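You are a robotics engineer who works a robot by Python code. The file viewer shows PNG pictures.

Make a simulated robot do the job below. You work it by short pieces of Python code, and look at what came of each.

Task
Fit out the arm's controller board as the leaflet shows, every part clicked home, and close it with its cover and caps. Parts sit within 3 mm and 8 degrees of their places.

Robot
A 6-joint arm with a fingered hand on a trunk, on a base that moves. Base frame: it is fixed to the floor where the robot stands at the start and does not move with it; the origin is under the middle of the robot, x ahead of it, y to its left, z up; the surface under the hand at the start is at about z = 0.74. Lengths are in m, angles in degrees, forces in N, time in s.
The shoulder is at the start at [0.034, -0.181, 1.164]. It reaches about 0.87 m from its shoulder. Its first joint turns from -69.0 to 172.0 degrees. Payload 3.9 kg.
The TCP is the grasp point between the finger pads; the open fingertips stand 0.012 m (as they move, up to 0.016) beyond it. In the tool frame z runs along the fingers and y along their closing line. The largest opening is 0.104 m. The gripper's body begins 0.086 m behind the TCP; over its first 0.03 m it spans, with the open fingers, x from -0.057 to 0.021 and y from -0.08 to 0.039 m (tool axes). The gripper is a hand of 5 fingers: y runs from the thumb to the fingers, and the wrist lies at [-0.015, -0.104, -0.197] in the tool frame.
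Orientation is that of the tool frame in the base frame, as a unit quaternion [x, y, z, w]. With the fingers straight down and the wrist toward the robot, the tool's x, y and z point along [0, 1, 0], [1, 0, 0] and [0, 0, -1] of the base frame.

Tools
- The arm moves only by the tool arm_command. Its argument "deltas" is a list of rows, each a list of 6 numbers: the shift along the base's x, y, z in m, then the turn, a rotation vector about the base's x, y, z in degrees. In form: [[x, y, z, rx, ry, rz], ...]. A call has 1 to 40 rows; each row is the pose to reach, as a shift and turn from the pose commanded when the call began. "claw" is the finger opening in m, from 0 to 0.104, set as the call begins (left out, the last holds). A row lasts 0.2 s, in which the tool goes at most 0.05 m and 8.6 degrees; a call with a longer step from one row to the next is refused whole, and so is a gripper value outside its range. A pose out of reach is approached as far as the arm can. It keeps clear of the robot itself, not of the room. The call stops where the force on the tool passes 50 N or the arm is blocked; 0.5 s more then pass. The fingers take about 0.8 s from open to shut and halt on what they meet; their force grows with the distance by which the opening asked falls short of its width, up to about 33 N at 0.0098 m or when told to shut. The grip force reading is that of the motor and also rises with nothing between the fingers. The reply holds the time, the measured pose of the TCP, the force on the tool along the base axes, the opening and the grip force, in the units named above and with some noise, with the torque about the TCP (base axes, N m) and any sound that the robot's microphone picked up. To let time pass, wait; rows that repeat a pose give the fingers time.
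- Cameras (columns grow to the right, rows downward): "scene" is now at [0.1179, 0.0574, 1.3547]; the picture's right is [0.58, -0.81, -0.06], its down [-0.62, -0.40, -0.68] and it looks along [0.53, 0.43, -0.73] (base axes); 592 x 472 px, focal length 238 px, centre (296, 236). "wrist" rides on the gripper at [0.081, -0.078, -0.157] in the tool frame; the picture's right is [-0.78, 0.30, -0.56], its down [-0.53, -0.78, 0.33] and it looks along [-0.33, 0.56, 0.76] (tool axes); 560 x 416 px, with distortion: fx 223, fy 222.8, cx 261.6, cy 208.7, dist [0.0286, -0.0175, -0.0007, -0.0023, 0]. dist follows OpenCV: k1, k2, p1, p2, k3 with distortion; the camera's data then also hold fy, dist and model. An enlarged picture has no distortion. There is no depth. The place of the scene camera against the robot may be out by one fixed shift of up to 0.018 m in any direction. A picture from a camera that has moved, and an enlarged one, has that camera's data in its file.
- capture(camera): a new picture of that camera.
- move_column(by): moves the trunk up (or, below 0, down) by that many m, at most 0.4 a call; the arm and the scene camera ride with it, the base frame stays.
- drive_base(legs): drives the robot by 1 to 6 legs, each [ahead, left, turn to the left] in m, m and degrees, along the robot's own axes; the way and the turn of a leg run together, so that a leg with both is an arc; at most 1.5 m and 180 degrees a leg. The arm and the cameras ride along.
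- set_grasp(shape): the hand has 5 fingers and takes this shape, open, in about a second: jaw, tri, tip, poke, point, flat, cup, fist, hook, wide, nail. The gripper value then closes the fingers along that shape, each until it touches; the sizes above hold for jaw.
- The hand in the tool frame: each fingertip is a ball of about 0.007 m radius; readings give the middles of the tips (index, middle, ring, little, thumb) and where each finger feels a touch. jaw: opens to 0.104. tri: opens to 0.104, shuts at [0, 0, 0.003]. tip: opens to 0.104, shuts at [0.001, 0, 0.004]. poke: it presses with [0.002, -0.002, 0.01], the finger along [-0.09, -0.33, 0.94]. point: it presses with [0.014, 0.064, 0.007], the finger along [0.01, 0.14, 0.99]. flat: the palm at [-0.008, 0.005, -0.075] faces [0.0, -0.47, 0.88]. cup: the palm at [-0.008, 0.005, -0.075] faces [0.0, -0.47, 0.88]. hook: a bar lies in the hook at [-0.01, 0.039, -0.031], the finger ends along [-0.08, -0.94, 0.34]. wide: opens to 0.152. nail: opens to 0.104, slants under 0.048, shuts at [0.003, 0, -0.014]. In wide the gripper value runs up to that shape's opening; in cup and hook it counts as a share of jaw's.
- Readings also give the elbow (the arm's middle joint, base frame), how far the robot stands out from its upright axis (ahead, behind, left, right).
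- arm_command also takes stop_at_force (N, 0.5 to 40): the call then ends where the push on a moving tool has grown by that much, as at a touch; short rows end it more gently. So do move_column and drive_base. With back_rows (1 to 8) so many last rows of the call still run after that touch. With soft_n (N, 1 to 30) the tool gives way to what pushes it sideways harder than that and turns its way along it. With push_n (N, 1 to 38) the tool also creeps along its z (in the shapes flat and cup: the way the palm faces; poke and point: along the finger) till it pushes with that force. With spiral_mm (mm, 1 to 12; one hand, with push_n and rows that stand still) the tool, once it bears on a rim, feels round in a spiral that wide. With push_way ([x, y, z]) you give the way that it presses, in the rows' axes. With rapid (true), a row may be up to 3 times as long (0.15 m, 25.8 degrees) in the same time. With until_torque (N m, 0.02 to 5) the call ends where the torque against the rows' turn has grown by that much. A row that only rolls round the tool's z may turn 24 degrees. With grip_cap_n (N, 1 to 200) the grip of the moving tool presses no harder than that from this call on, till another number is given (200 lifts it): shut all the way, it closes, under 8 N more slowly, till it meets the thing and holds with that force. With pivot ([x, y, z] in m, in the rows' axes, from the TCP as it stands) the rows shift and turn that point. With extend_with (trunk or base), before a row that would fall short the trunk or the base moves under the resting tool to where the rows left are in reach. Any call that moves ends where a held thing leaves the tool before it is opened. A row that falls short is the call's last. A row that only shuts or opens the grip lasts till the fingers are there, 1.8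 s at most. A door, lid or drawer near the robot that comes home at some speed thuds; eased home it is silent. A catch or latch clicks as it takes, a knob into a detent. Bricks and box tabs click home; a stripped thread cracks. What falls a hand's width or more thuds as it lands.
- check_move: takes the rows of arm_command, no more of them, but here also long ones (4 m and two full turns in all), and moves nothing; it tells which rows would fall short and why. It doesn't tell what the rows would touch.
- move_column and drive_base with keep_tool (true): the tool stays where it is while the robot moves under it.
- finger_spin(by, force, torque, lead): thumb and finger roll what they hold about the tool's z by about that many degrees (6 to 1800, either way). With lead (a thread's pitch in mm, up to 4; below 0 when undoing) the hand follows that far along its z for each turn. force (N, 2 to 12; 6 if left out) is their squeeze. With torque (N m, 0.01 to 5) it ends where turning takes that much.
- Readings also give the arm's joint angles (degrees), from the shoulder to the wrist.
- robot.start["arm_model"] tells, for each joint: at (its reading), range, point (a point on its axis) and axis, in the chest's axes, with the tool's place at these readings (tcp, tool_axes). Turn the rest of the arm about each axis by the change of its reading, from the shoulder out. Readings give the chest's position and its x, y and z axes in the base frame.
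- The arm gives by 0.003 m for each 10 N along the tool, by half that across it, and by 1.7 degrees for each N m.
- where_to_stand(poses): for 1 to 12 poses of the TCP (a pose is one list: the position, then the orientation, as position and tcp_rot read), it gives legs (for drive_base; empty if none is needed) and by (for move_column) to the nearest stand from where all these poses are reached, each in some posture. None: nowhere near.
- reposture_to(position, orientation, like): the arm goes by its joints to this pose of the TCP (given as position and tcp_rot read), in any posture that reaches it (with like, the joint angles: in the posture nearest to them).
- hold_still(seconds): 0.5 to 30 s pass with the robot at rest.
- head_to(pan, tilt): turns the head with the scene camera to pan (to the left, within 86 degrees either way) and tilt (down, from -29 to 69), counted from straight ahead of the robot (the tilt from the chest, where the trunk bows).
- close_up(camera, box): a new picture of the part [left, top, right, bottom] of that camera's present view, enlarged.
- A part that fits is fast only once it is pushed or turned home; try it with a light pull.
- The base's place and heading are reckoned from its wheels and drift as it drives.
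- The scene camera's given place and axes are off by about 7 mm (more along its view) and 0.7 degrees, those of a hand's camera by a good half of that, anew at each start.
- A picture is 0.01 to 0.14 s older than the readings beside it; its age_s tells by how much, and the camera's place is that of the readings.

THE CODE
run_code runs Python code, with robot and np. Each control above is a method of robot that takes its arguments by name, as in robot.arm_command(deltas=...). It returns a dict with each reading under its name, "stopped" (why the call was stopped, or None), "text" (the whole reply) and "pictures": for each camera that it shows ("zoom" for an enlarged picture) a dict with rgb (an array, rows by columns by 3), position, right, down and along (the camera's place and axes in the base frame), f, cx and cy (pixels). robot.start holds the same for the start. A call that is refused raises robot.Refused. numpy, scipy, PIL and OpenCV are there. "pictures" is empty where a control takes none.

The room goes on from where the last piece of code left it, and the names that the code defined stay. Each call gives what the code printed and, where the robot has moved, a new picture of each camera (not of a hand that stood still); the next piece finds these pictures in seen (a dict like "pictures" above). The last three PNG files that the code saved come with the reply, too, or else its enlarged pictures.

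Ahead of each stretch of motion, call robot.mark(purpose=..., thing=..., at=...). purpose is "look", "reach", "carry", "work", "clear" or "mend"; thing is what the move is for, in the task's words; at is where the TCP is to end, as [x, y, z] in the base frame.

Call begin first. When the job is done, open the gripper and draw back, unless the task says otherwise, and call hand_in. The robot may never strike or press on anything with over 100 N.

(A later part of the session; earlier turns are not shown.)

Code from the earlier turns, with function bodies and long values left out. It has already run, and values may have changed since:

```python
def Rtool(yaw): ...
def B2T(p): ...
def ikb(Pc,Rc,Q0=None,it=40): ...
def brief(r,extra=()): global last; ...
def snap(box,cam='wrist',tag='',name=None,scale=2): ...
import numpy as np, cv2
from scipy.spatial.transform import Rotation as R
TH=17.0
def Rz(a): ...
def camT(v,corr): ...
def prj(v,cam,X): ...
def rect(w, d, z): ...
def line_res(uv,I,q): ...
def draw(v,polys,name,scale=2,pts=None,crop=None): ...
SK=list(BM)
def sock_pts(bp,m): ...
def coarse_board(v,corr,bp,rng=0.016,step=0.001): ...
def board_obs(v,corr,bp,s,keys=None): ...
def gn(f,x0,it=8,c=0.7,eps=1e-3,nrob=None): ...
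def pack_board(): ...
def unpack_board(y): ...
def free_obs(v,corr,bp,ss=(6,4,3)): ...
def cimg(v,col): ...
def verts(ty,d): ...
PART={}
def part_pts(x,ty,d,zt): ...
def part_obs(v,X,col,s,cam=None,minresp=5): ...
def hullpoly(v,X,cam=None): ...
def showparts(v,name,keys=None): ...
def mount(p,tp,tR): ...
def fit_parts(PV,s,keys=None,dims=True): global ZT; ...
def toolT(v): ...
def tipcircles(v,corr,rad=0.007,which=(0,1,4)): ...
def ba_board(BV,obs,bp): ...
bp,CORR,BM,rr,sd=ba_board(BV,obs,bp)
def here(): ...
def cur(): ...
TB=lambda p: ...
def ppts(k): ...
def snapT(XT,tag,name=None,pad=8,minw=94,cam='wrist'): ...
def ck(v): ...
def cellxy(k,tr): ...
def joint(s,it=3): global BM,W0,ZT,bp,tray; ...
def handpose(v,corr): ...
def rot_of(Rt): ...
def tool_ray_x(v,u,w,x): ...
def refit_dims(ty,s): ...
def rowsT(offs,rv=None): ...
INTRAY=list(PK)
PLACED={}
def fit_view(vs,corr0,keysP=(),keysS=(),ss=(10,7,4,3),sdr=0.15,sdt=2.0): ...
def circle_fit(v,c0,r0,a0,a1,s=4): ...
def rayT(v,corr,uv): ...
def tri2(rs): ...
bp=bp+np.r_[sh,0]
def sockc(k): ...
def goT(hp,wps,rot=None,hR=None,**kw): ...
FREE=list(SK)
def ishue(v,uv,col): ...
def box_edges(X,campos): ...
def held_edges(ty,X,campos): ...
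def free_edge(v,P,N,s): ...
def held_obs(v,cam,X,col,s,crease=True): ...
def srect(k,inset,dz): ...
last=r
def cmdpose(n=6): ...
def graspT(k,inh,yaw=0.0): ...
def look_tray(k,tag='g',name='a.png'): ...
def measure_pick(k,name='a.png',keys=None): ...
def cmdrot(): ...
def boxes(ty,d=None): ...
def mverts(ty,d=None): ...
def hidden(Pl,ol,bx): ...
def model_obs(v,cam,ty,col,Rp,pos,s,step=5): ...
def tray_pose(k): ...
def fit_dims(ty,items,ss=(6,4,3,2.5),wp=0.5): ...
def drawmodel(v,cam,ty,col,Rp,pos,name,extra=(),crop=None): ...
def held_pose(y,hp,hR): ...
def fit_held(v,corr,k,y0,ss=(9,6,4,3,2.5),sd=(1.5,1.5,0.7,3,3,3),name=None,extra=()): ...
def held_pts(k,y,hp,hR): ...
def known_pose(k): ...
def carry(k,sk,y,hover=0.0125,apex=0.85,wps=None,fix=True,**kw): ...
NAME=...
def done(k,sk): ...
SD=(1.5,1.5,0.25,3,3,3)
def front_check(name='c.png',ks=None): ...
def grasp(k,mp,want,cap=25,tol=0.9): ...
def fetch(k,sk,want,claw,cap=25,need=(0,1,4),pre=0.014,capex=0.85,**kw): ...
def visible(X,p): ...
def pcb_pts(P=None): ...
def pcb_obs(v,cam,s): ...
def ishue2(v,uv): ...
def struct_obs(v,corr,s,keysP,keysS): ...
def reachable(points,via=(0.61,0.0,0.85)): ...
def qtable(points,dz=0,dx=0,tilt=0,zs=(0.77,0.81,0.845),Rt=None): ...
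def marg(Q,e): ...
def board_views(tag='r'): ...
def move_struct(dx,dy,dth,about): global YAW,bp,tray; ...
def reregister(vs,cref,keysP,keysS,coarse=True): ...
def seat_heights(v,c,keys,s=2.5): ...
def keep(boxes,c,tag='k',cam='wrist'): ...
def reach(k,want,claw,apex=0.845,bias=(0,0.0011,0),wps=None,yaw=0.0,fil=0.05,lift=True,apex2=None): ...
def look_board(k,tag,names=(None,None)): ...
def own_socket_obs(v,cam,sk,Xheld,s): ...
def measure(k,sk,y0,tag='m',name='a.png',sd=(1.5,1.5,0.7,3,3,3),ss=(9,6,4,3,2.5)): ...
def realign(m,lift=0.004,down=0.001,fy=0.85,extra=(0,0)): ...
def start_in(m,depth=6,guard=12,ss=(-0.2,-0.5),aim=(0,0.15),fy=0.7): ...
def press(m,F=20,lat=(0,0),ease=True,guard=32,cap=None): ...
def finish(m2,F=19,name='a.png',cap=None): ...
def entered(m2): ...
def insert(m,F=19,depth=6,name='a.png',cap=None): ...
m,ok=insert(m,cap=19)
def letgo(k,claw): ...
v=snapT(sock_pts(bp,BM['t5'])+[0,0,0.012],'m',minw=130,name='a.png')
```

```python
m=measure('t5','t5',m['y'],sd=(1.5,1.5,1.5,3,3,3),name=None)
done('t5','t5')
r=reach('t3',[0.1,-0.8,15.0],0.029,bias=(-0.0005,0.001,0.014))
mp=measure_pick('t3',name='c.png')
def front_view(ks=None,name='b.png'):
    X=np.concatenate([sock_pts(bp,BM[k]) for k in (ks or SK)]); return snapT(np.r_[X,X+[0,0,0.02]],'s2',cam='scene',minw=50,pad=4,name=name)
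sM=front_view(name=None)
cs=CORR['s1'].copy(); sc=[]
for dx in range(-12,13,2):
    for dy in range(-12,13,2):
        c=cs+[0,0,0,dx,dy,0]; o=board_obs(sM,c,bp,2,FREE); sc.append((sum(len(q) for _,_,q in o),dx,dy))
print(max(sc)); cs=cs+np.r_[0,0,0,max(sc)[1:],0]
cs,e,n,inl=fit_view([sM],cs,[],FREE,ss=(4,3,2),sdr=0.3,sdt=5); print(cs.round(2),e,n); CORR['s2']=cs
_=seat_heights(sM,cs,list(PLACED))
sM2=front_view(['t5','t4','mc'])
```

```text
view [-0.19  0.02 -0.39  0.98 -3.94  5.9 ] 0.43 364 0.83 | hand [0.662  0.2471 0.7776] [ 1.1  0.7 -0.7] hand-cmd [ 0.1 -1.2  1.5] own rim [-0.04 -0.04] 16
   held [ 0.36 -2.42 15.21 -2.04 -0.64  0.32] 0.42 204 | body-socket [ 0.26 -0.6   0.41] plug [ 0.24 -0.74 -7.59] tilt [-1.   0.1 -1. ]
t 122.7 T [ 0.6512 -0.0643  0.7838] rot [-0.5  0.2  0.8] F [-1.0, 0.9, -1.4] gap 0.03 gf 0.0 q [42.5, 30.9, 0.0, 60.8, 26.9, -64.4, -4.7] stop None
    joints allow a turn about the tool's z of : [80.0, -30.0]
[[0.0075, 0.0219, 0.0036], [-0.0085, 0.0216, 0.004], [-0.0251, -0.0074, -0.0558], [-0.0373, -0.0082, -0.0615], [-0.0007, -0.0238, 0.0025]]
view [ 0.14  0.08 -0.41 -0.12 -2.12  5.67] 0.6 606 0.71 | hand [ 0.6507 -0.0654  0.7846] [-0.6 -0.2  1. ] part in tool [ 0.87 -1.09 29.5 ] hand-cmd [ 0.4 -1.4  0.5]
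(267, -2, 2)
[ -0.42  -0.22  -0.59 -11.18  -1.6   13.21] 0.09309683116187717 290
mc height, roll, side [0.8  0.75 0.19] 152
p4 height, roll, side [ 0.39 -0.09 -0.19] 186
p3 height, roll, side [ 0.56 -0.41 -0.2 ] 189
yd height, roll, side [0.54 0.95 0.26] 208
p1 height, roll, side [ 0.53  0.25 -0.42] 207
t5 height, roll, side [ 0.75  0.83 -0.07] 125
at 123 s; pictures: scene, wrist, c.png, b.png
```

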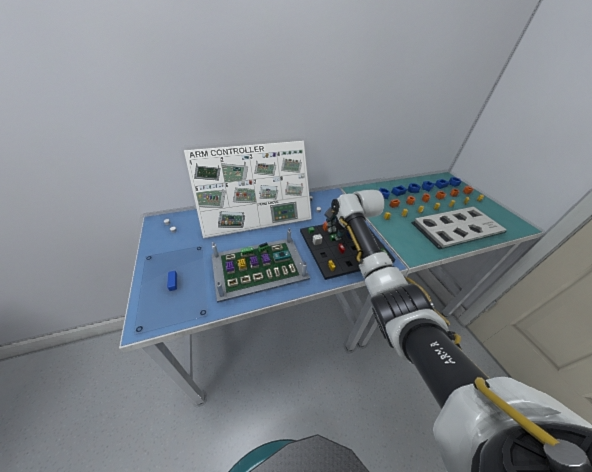

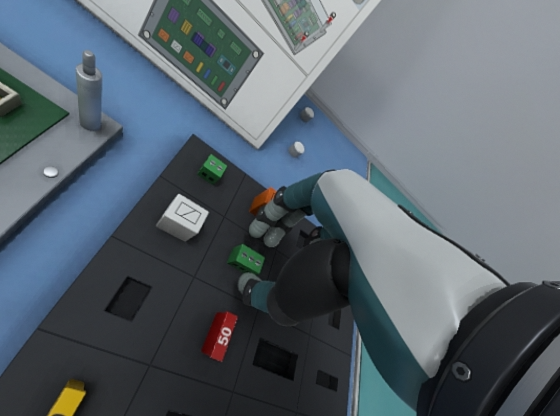

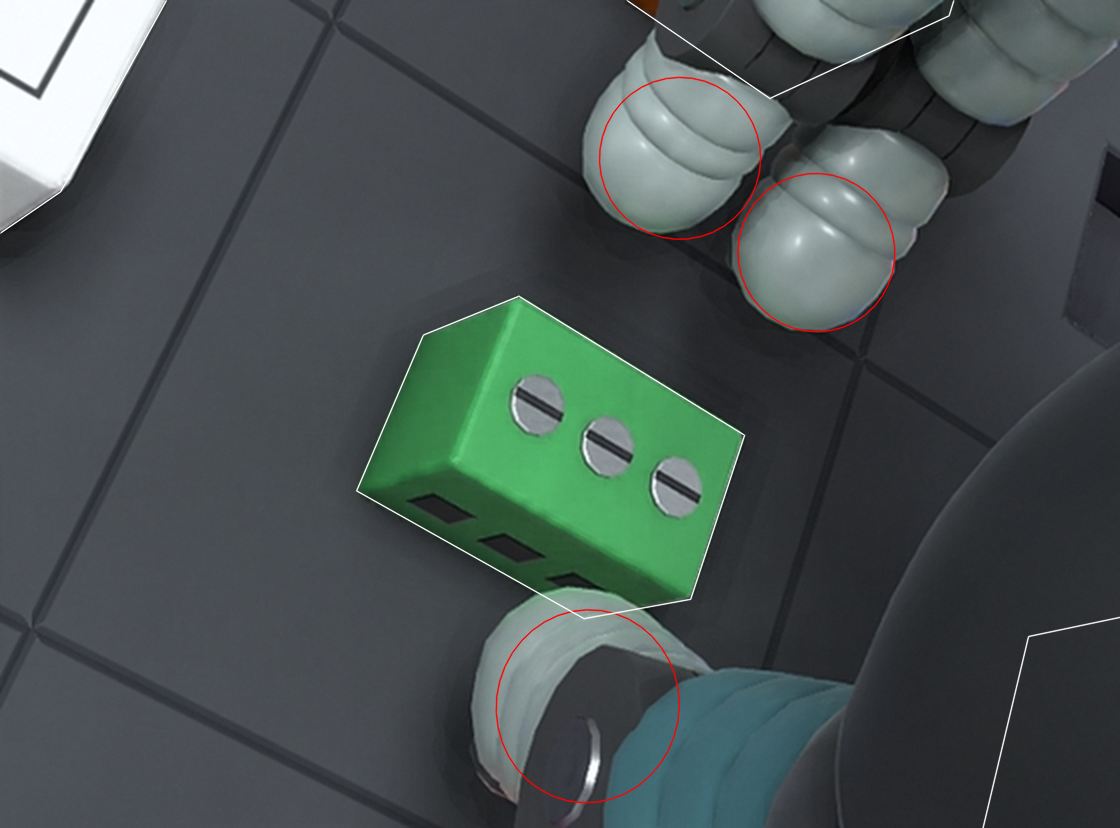

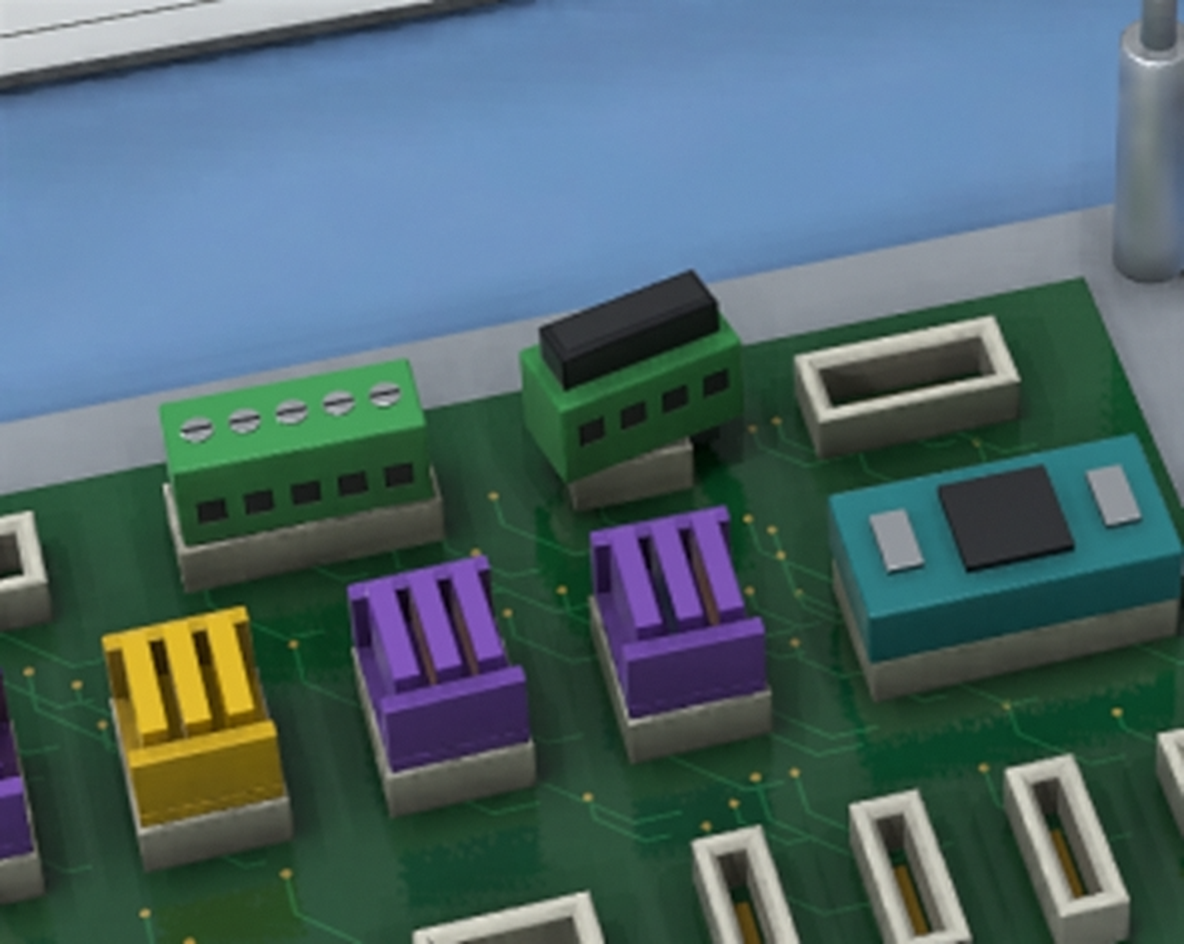

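```python
mg=grasp('t3',mp,[0.2,-1.0,15.0],cap=15)
t=last.get('touch'); assert t and t[0] and t[1] and t[4]
mg['y'][4]*=0.5
r=carry('t3','t3',mg['y'],wps=None,apex=0.85)
m=measure('t3','t3',mg['y'],sd=SD)
keep([[205,130,299,200],[150,85,244,155],[30,0,124,70]],m['c'])
```

```text
t 125.5 T [ 0.6511 -0.0646  0.7695] rot [-0.5  0.1  0.8] F [3.2, 1.0, -0.5] gap 0.0108 gf 15.6 q [41.9, 30.3, 0.0, 59.3, 26.7, -62.2, -5.1] stop None
    mean force : [1.42, 0.35, 0.45]
    touch : [[0.0103, 0.0067, 0.0053], [-0.0089, 0.0073, 0.0043], None, None, [-0.0008, -0.0089, 0.0025]]
    joints allow a turn about the tool's z of : [80.0, -30.0]
[[0.0093, 0.0109, 0.0044], [-0.0086, 0.0118, 0.0039], [-0.0239, -0.0071, -0.0631], [-0.0352, -0.007, -0.0687], [0.0001, -0.0151, 0.0018]]
view [ 0.14  0.21 -0.35 -0.62 -1.71  6.48] 0.69 510 0.68 | hand [ 0.6502 -0.0643  0.7699] [-0.6 -0.3  1. ] part in tool [-0.37 -0.57 14.78] hand-cmd [ 0.6 -0.8  0.3]
   held fit [-0.61 -1.36 14.78 -0.07 -2.65 -0.09] diff [-0.24 -0.79 -0.   -0.07 -2.65  0.24] 0.32 109
t 129.0 T [0.6621 0.3069 0.7899] rot [0.4 1.2 0.8] F [-0.1, -0.3, 0.3] gap 0.0109 gf 15.2 q [49.9, -10.8, 0.0, 55.6, -18.3, -66.3, 18.2] stop None
    touch : [[0.0091, 0.0064, 0.0042], [-0.0074, 0.0064, 0.0044], None, None, [0.0, -0.0104, 0.002]]
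    joints allow a turn about the tool's z of : [50.0, -60.0]
view [-0.45 -0.06 -0.48 -0.97 -3.13  7.7 ] 0.92 1429 0.53 | hand [0.6604 0.3056 0.7884] [0.  1.3 0.8] hand-cmd [-0.1  0.8 -0.8] own rim [-0.08  0.11] 18
   held [-0.38 -1.75 14.79  1.27 -2.38  1.13] 0.35 109 | body-socket [-0.11  0.81 11.62] plug [0.03 1.   3.62] tilt [ 1.3 -1.   1.2]
at 129 s; pictures: scene, wrist, b.png, a.png
```

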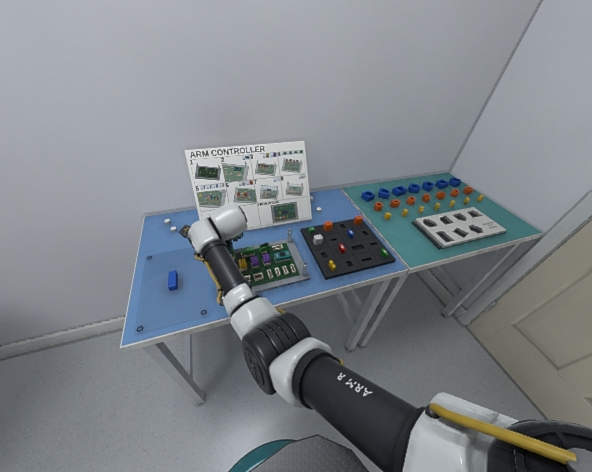

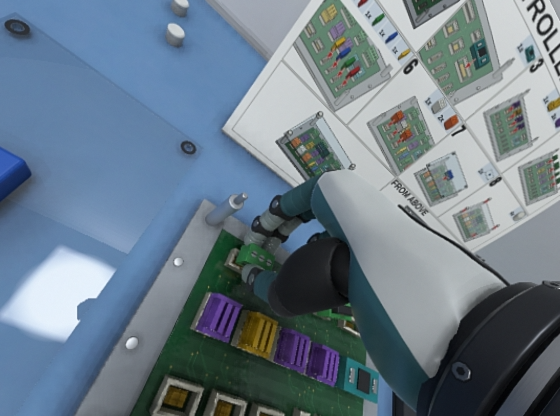

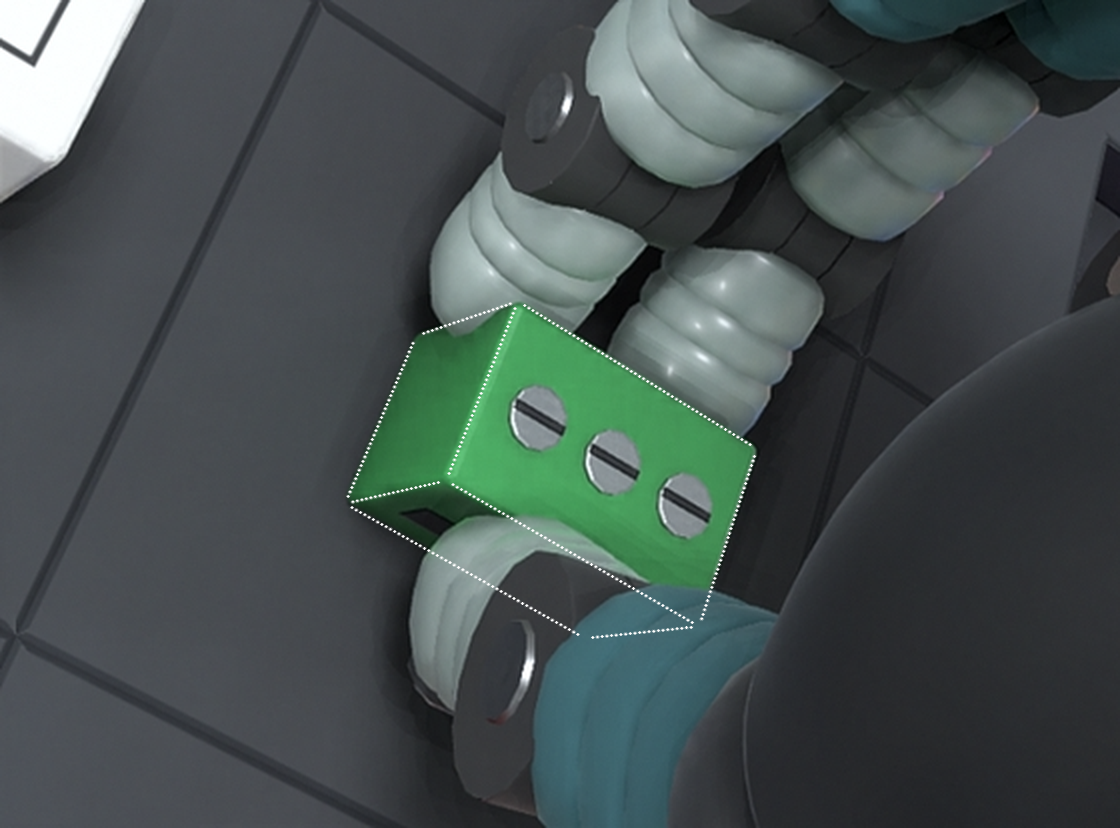

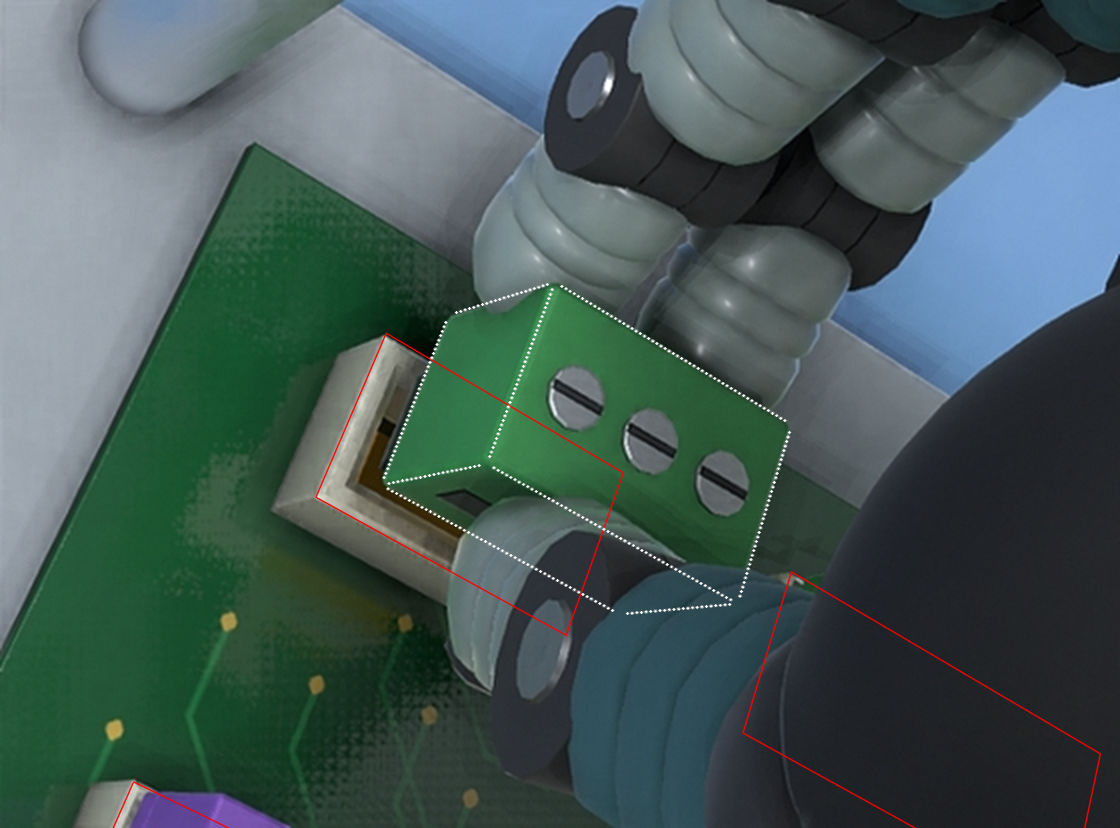

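```python
m,ok=insert(m,cap=19)
if ok: r=letgo('t3',0.029); done('t3','t3')
```

```text
t 130.2 T [0.6604 0.3058 0.783 ] rot [-1.   0.8 -0.2] F [0.0, 0.9, 4.3] gap 0.011 gf 14.8 q [49.7, -11.2, 0.0, 53.9, -20.8, -64.7, 19.8] stop None
    touch : [[0.0094, 0.0062, 0.0044], [-0.0079, 0.0058, 0.004], None, None, [-0.0002, -0.0096, 0.0021]]
    joints allow a turn about the tool's z of : [50.0, -60.0]
F table [0.3 0.9 4.3]
view [-0.38  0.03 -0.57 -0.62 -3.3   6.85] 0.9 1395 0.55 | hand [0.6604 0.3047 0.7815] [-1.3  0.9 -0. ] hand-cmd [-0.2 -0.3  1.8] own rim [-0.13  0.23] 18
   held [-0.53 -1.68 14.7   0.39 -1.97  0.65] 0.46 107 | body-socket [ 0.03 -0.51  4.77] plug [ 0.17 -0.64 -3.23] tilt [-0.9 -1.  -0.1]
t 132.5 T [0.6624 0.3063 0.7766] rot [-1.   0.8 -0.2] F [2.3, 2.4, 1.2] gap 0.0125 gf 18.5 q [49.7, -11.1, 0.0, 53.0, -20.8, -63.7, 20.1] stop None
    touch : [[0.0081, 0.0063, 0.0039], [-0.0099, 0.0059, 0.0034], None, None, [-0.0001, -0.0101, 0.0018]]
    joints allow a turn about the tool's z of : [40.0, -60.0]
    heard : snap
F table [2.9 1.6 1.2]
view [-0.26  0.02 -0.49 -0.98 -3.68  7.75] 0.93 1260 0.54 | hand [0.6612 0.3048 0.7753] [-1.2  0.8 -0. ] hand-cmd [ 1.1 -0.8 -0.4] own rim [-0.   0.3] 14
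   held [-1.07 -2.04 13.95  0.35 -0.86  0.5 ] 0.46 108 | body-socket [ 0.52 -0.9  -0.62] plug [ 0.52 -1.02 -8.62] tilt [-0.9 -0.  -0.2]
HOME
t 134.4 T [0.6614 0.306  0.7775] rot [-0.9  0.9 -0.2] F [0.5, 1.0, 0.5] gap 0.029 gf 0.0 q [49.6, -11.1, 0.0, 53.1, -20.7, -63.8, 20.0] stop None
    mean force : [0.39, 0.52, -0.01]
    joints allow a turn about the tool's z of : [40.0, -60.0]
[[0.0095, 0.0216, 0.004], [-0.0074, 0.0217, 0.0041], [-0.0249, -0.0083, -0.0563], [-0.0359, -0.0083, -0.0622], [-0.0002, -0.0239, 0.0026]]
at 134 s; pictures: scene, wrist, c.png, a.png
```

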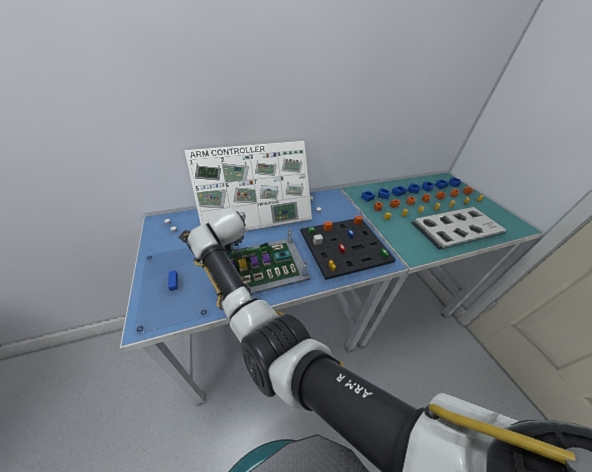

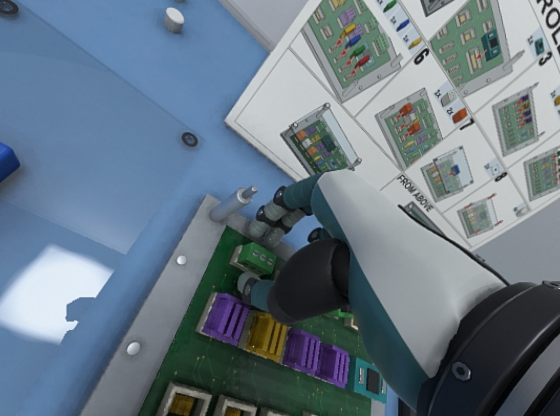

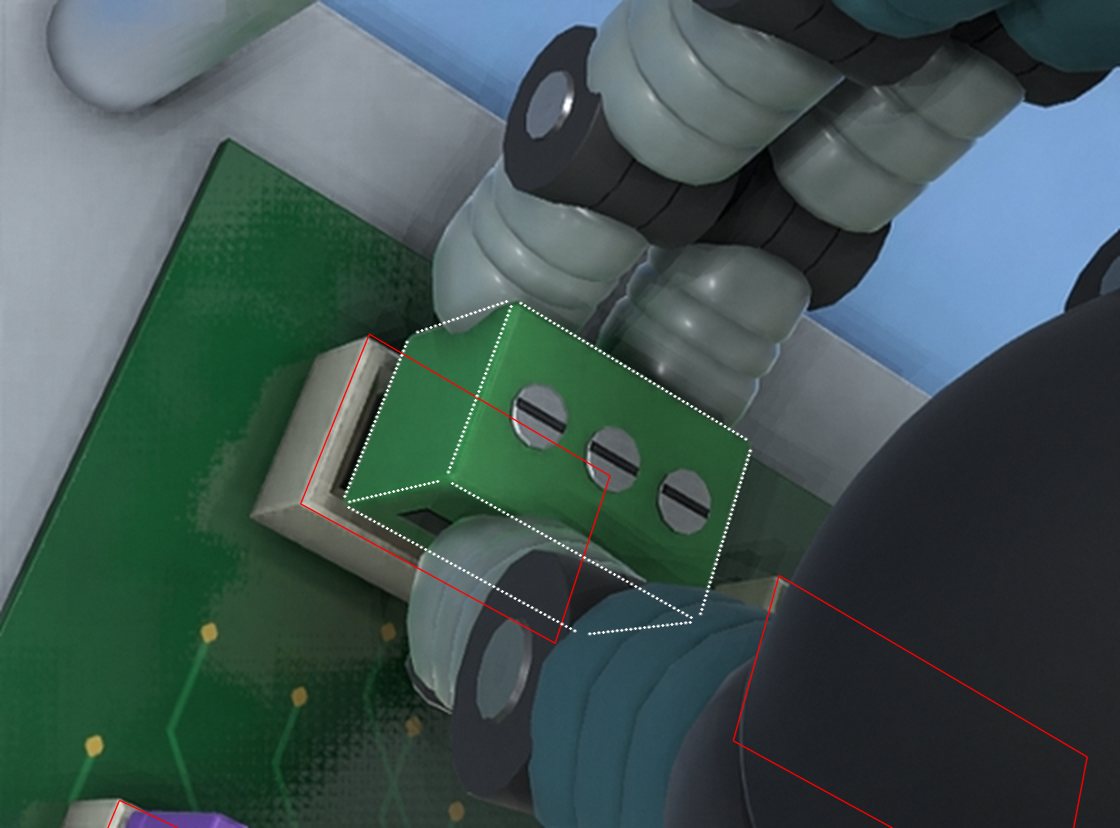

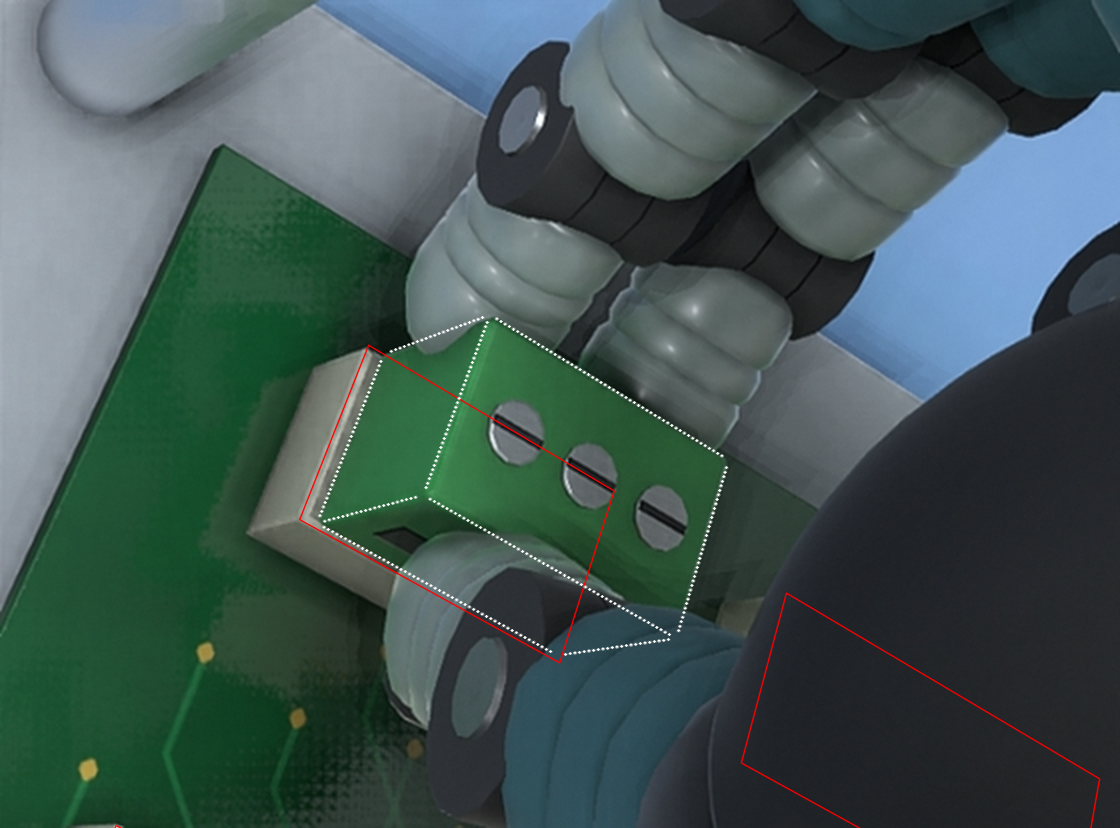

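```python
def Rx(a): return R.from_euler('x',a,degrees=True).as_matrix()
def fit_free(items,ty,col,Rp0,pos0,sd=(3,3,0.3,1,1,10),ss=(8,5,3,2.5),name=None):
    """pose of a loose part from (view, correction) pairs"""
    V=mverts(ty); x=np.zeros(6); P=lambda x:(R.from_rotvec(np.radians(x[3:])).as_matrix()@Rp0,pos0+x[:3]*1e-3)
    for s in ss:
        o=[(v,camT(v,c))+model_obs(v,camT(v,c),ty,col,*P(x),s if v['cam']=='wrist' else max(2,s*0.6),step=3)[:2] for v,c in items]
        x,r,sg=gn(lambda x:np.concatenate([line_res(prj(v,cam,V@P(x)[0].T+P(x)[1]),I,q)*0.5 for v,cam,I,q in o if len(q)]+[x/np.array(sd)]),x,nrob=6,c=0.4)
    if name: drawmodel(items[0][0],camT(*items[0]),ty,col,*P(x),name)
    print('fit',x.round(2),(2*np.median(np.abs(r))).round(2),len(r),sg.round(2))
    return P(x)
def hitT(v,c,u,w,z):
    o,d=rayT(v,c,((u+.5)/2-.5,(w+.5)/2-.5)); return o+d*(z-o[2])/d[2]
zt=bp[2]+0.01735
pts=[hitT(sM2,cs,u,w,zt) for u,w in ((520,352),(559,411),(742,344))]; print(pts)
ctr=(pts[0]+pts[2])/2; dv=pts[1]-pts[2]; yaw4=np.degrees(np.arctan2(-dv[0],dv[1])); print(ctr,yaw4)
R4,p4=fit_free([(sM2,cs)],'t4','green',Rz(yaw4)@Rx(180),ctr,name='a.png'); print(p4,R.from_matrix(R4@Rx(180)).as_rotvec(degrees=True))
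print('plug top',[hitT(sM2,cs,u,w,zt+0.008).round(4) for u,w in ((540,328),(559,354),(716,298),(693,270))])
cpos=np.array(last['chest position']); cRot=np.array(last['chest axes']).T
mcc=sockc('mc')
def qof(p,Rt,q0=(40,0,70,-15,-70,10.)):
    Q,e,ps=ikb(np.array([cRot.T@(TB(p)-cpos)]),np.array([cRot.T@Rz(TH)@Rt]),np.array([q0],float),it=80); return Q[0].round(0),marg(Q,e)[0].round(0)
for yw in (0,10):
  for tl in (-50,-45,-40,-35):
    print('grasp',yw,tl,qof(p4+[0,0,-0.008],Rz(yw)@Rx(tl)@Rtool(0)),' on mc',qof(mcc+[0,0,0.032],Rz(yw)@Rx(tl)@Rtool(0)),' rolled',qof(mcc+[0,0,0.028],Rz(yw)@Rx(tl+90)@Rtool(0),(30,30,90,50,-70,10)))
```

```text
[array([0.6641, 0.2104, 0.7794]), array([0.6494, 0.207 , 0.7794]), array([0.6563, 0.1752, 0.7794])]
[0.6602 0.1928 0.7794] 12.376815788725146
fit [ 0.37  0.09 -0.02 -0.05 -0.54  1.65] 0.21 137 [0.3  0.12 0.3  0.57 0.59 0.63]
[0.6606 0.1929 0.7794] [-0.1053 -0.532  14.0293]
plug top [array([0.6608, 0.2073, 0.7874]), array([0.6542, 0.2056, 0.7874]), array([0.66  , 0.1785, 0.7874]), array([0.6673, 0.1806, 0.7874])]
grasp 0 -50 (array([ 54., -10.,  25., -70., -62.,  29.]), np.float64(4.0))  on mc (array([ 37.,  -9.,  59., -62., -67.,  10.]), np.float64(6.0))  rolled (array([ 29.,  26.,  81.,  54., -62.,  18.]), np.float64(38.0))
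grasp 0 -45 (array([ 51., -10.,  32., -64., -61.,  25.]), np.float64(8.0))  on mc (array([ 37.,  -8.,  63., -56., -67.,   8.]), np.float64(7.0))  rolled (array([ 29.,  28.,  79.,  61., -60.,  16.]), np.float64(37.0))
grasp 0 -40 (array([ 50.,  -9.,  37., -57., -61.,  22.]), np.float64(9.0))  on mc (array([ 37.,  -7.,  66., -50., -68.,   6.]), np.float64(8.0))  rolled (array([ 29.,  29.,  77.,  68., -58.,  14.]), np.float64(36.0))
grasp 0 -35 (array([ 49.,  -8.,  42., -51., -61.,  19.]), np.float64(10.0))  on mc (array([ 37.,  -6.,  69., -44., -70.,   5.]), np.float64(9.0))  rolled (array([ 29.,  30.,  74.,  76., -56.,  11.]), np.float64(35.0))
grasp 10 -50 (array([ 45., -10.,  42., -66., -55.,  15.]), np.float64(7.0))  on mc (array([ 32.,  -8.,  68., -57., -60.,  -2.]), np.float64(5.0))  rolled (array([ 35.,  27.,  73.,  63., -68.,   4.]), np.float64(37.0))
grasp 10 -45 (array([ 44.,  -9.,  46., -58., -56.,  11.]), np.float64(8.0))  on mc (array([ 33.,  -7.,  71., -50., -62.,  -4.]), np.float64(6.0))  rolled (array([ 36.,  28.,  69.,  69., -67.,   2.]), np.float64(34.0))
grasp 10 -40 (array([ 44.,  -9.,  49., -51., -56.,   8.]), np.float64(8.0))  on mc (array([ 33.,  -6.,  74., -43., -64.,  -5.]), np.float64(7.0))  rolled (array([ 37.,  29.,  65.,  76., -67.,   0.]), np.float64(31.0))
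grasp 10 -35 (array([ 44.,  -8.,  52., -44., -58.,   5.]), np.float64(9.0))  on mc (array([ 33.,  -5.,  76., -37., -66.,  -6.]), np.float64(9.0))  rolled (array([ 38.,  30.,  60.,  82., -67.,  -3.]), np.float64(28.0))
at 134 s; pictures: a.png
```

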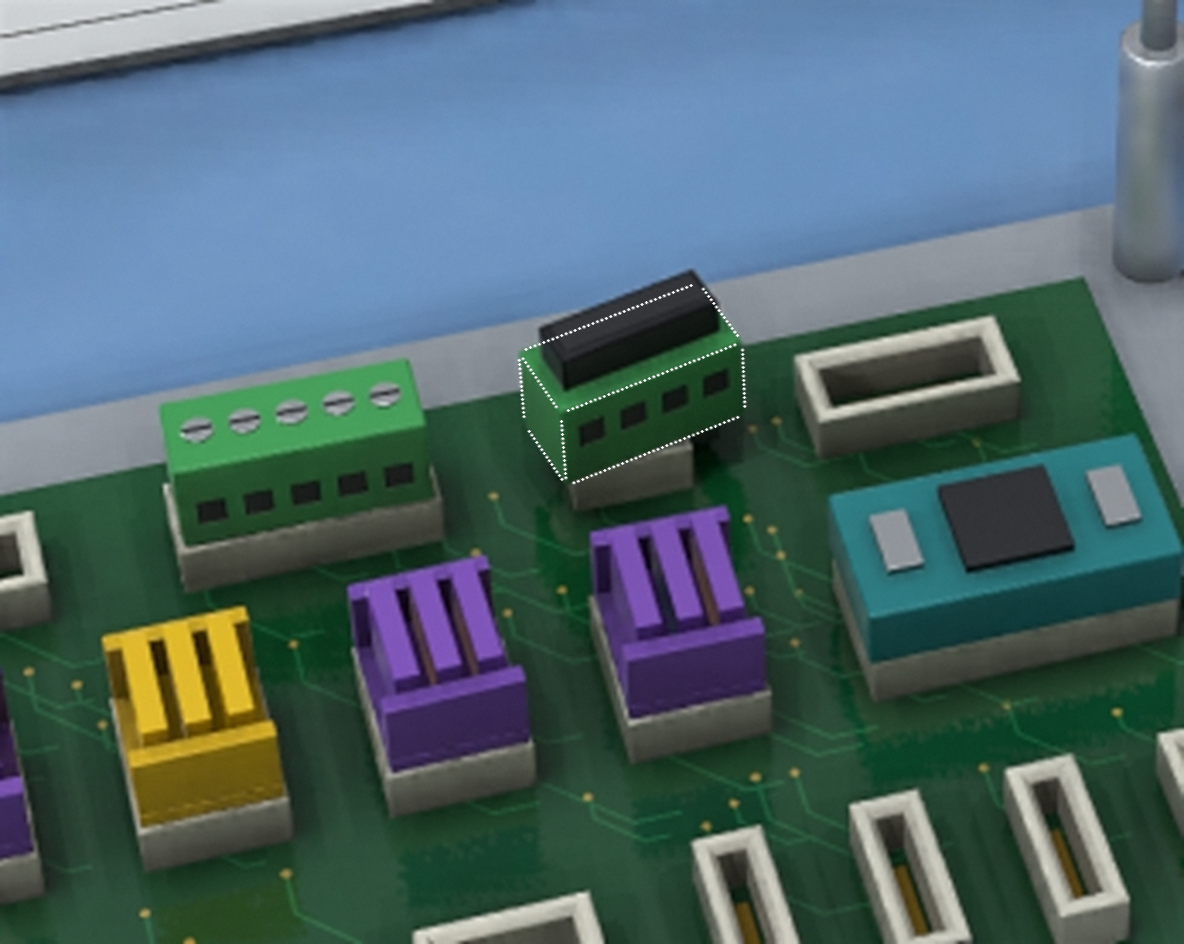

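```python
import inspect, time
names=[n for n,v in globals().items() if callable(v) and getattr(v,'__module__',None) in (None,'__main__',__name__) and not n.startswith('_')]
print(names)
print(cmdpose(), last['position'])
print(PART.keys()); print(PART['t4']); print(FREE, PLACED, INTRAY)
```

```text
['zoom', 'ray', 'hit', 'fk_chest', 'Rtool', 'ik', 'Rz', 'T2B', 'B2T', 'h2', 'vheight', 'margin', 'quat', 'fkb', 'ikb', 'marg', 'search', 'rows_for', 'pose_of', 'j2min', 'keep', 'ikm', 'wts', 'srch', 'brief', 'leg_to', 'snap', 'cur', 'path_rows', 'chk', 'go', 'proj', 'boxfor', 'camT', 'prj', 'img', 'samp', 'lum', 'edge_search', 'rect', 'outline_obs', 'line_res', 'draw', 'sock_pts', 'coarse_board', 'board_obs', 'ck', 'ba_board', 'gn', 'pack_board', 'unpack_board', 'free_obs', 'cimg', 'verts', 'part_pts', 'part_obs', 'hullpoly', 'showparts', 'tipcircles', 'mount', 'fit_parts', 'toolT', 'here', 'TB', 'ppts', 'snapT', 'cellxy', 'joint', 'handpose', 'rot_of', 'tool_ray_x', 'refit_dims', 'rowsT', 'struct_obs', 'fit_view', 'circle_fit', 'rayT', 'tri2', 'sockc', 'goT', 'ishue', 'box_edges', 'held_edges', 'free_edge', 'held_obs', 'held_pts', 'fit_held', 'look_board', 'srect', 'measure', 'cmdpose', 'graspT', 'look_tray', 'measure_pick', 'cmdrot', 'grasp', 'boxes', 'mverts', 'hidden', 'model_obs', 'tray_pose', 'fit_dims', 'drawmodel', 'held_pose', 'known_pose', 'carry', 'start_in', 'press', 'done', 'reach', 'front_check', 'insert', 'fetch', 'visible', 'pcb_pts', 'pcb_obs', 'ishue2', 'finish', 'reachable', 'qtable', 'board_views', 'move_struct', 'reregister', 'seat_heights', 'own_socket_obs', 'realign', 'entered', 'letgo', 'front_view', 'Rx', 'fit_free', 'hitT', 'qof']
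(array([0.6607, 0.3052, 0.7758]), array([[ 0.0168,  0.9995, -0.0259],
       [ 0.9996, -0.0173, -0.0216],
       [-0.022 , -0.0255, -0.9994]]), np.float64(0.0008970566073485814)) [0.543, 0.486, 0.7775]
dict_keys(['t2', 'ro1', 'p4', 'ro2', 'rw', 't3', 'fb', 'yd', 'p1', 'fr', 'mc', 't4', 'fy', 'p3', 't5', 'fg'])
{'ty': 't4', 'col': 'green', 'x': array([ 591.2728, -197.5361,    0.6816])}
['r1', 'r2', 'r3', 'f1', 'f2', 'f3', 'f4', 't4'] {'mc': 'mc', 'p4': 'd4', 'p3': 'd3', 'yd': 'd2', 'p1': 'd1', 't5': 't5', 't3': 't3'} ['t2', 'ro1', 'ro2', 'rw', 'fb', 'fr', 'fy', 'fg']
at 134 s; pictures: scene, wrist
```

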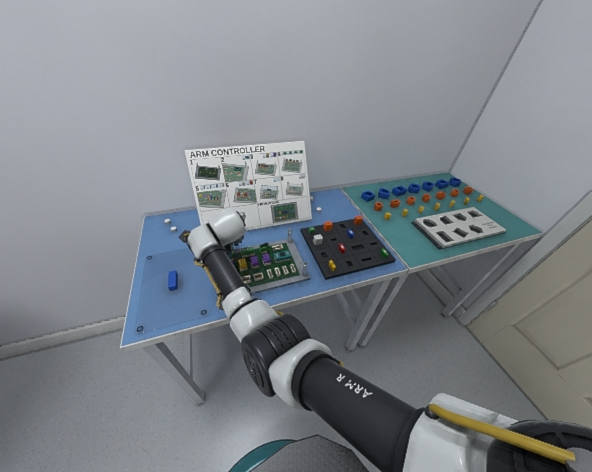

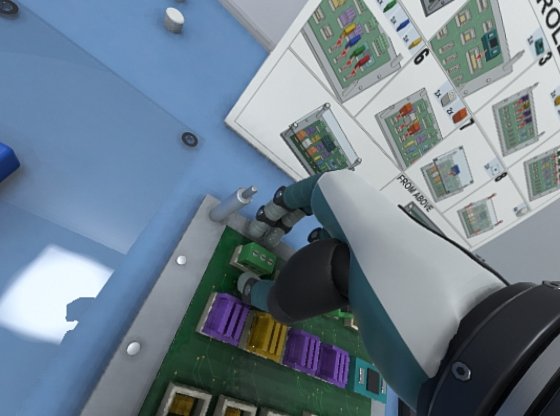

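```python
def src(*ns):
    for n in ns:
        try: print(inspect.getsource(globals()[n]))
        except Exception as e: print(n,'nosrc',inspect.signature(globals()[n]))
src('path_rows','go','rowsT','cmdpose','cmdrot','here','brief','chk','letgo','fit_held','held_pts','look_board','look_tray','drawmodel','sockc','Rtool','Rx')
```

```text
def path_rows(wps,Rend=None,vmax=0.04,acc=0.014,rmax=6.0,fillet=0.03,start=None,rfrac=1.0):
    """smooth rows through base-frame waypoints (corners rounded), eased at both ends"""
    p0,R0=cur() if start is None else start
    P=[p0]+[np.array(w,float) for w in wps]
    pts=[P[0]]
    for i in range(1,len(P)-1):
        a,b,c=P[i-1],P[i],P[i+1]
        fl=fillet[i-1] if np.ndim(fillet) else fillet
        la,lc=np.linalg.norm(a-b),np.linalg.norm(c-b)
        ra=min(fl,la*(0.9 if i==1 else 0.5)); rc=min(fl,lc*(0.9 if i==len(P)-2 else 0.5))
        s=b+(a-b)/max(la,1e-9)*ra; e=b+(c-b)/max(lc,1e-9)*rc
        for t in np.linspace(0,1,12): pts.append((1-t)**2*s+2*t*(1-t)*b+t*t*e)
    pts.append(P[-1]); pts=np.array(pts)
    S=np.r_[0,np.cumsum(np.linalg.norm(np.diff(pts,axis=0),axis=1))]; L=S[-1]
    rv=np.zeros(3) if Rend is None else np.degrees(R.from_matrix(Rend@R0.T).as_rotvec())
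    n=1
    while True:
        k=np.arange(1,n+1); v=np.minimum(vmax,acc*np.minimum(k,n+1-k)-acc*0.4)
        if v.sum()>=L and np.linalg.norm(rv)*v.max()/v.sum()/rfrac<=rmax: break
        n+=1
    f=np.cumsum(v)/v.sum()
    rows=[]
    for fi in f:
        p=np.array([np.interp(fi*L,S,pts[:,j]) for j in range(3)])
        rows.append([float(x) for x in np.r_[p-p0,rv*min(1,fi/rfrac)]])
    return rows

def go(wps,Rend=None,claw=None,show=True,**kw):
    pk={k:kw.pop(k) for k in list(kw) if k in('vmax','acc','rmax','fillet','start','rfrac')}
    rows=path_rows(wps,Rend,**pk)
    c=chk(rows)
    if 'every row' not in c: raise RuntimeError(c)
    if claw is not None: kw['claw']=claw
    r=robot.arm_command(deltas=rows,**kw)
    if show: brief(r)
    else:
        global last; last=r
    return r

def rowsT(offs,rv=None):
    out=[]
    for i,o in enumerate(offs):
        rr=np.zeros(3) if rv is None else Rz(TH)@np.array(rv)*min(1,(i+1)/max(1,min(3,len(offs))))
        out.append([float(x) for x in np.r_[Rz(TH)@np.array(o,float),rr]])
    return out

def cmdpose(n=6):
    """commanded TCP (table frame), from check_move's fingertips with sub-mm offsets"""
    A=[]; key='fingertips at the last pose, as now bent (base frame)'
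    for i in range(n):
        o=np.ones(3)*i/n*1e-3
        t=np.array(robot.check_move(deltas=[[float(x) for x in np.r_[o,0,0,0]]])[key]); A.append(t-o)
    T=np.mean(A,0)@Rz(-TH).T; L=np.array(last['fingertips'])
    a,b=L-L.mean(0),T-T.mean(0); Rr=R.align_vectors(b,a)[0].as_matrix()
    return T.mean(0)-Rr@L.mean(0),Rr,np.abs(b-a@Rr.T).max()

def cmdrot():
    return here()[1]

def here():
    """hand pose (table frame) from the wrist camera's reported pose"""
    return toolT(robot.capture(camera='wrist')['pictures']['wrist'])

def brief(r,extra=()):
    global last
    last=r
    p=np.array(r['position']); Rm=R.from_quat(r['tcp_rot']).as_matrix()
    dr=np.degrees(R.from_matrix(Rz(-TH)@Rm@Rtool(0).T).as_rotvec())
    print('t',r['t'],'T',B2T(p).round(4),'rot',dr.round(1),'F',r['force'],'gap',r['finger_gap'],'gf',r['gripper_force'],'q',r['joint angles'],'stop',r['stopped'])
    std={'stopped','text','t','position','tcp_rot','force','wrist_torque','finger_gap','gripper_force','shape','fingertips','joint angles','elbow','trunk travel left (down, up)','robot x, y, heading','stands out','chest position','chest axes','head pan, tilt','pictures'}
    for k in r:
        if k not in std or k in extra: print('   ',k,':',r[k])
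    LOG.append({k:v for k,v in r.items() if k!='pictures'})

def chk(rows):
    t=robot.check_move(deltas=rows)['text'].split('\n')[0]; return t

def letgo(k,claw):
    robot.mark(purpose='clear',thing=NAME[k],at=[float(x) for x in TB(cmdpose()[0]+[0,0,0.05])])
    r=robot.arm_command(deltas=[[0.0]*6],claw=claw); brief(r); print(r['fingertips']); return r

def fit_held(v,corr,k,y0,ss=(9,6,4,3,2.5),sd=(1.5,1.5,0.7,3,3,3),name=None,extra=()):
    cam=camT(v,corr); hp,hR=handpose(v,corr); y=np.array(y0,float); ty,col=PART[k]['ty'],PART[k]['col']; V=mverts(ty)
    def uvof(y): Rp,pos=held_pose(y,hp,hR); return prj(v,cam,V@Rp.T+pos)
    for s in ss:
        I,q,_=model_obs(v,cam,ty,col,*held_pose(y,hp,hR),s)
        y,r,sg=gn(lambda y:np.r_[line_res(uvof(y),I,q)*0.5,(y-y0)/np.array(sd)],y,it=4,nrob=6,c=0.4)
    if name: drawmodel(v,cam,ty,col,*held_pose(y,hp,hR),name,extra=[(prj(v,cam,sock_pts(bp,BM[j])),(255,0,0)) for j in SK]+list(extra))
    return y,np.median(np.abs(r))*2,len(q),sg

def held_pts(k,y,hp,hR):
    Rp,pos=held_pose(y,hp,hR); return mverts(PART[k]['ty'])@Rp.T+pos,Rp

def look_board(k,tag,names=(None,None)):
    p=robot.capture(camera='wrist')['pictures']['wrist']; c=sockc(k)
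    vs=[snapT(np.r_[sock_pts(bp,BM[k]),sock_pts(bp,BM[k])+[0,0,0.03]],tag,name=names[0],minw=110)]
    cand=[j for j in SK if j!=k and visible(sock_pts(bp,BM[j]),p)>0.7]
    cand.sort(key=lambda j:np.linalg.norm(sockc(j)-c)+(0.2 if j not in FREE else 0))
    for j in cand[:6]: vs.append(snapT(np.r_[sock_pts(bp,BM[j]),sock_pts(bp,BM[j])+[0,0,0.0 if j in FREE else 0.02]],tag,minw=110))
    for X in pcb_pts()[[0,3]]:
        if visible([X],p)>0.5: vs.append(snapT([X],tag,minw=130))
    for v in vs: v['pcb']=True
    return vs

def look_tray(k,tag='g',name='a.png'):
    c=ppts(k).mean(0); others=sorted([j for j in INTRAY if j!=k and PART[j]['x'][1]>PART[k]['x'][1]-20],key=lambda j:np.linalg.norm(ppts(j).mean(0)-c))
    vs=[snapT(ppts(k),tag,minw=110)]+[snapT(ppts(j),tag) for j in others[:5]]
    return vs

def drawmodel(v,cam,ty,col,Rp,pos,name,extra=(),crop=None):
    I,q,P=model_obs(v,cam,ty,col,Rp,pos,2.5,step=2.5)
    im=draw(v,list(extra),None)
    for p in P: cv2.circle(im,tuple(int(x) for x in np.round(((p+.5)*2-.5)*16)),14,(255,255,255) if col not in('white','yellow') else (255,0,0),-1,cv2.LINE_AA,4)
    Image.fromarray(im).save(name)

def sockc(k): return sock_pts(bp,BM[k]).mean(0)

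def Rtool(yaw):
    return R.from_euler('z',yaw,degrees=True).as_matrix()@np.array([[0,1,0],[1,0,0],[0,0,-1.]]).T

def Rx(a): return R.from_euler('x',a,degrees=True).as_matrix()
at 134 s; pictures: none, as the robot has not moved
```

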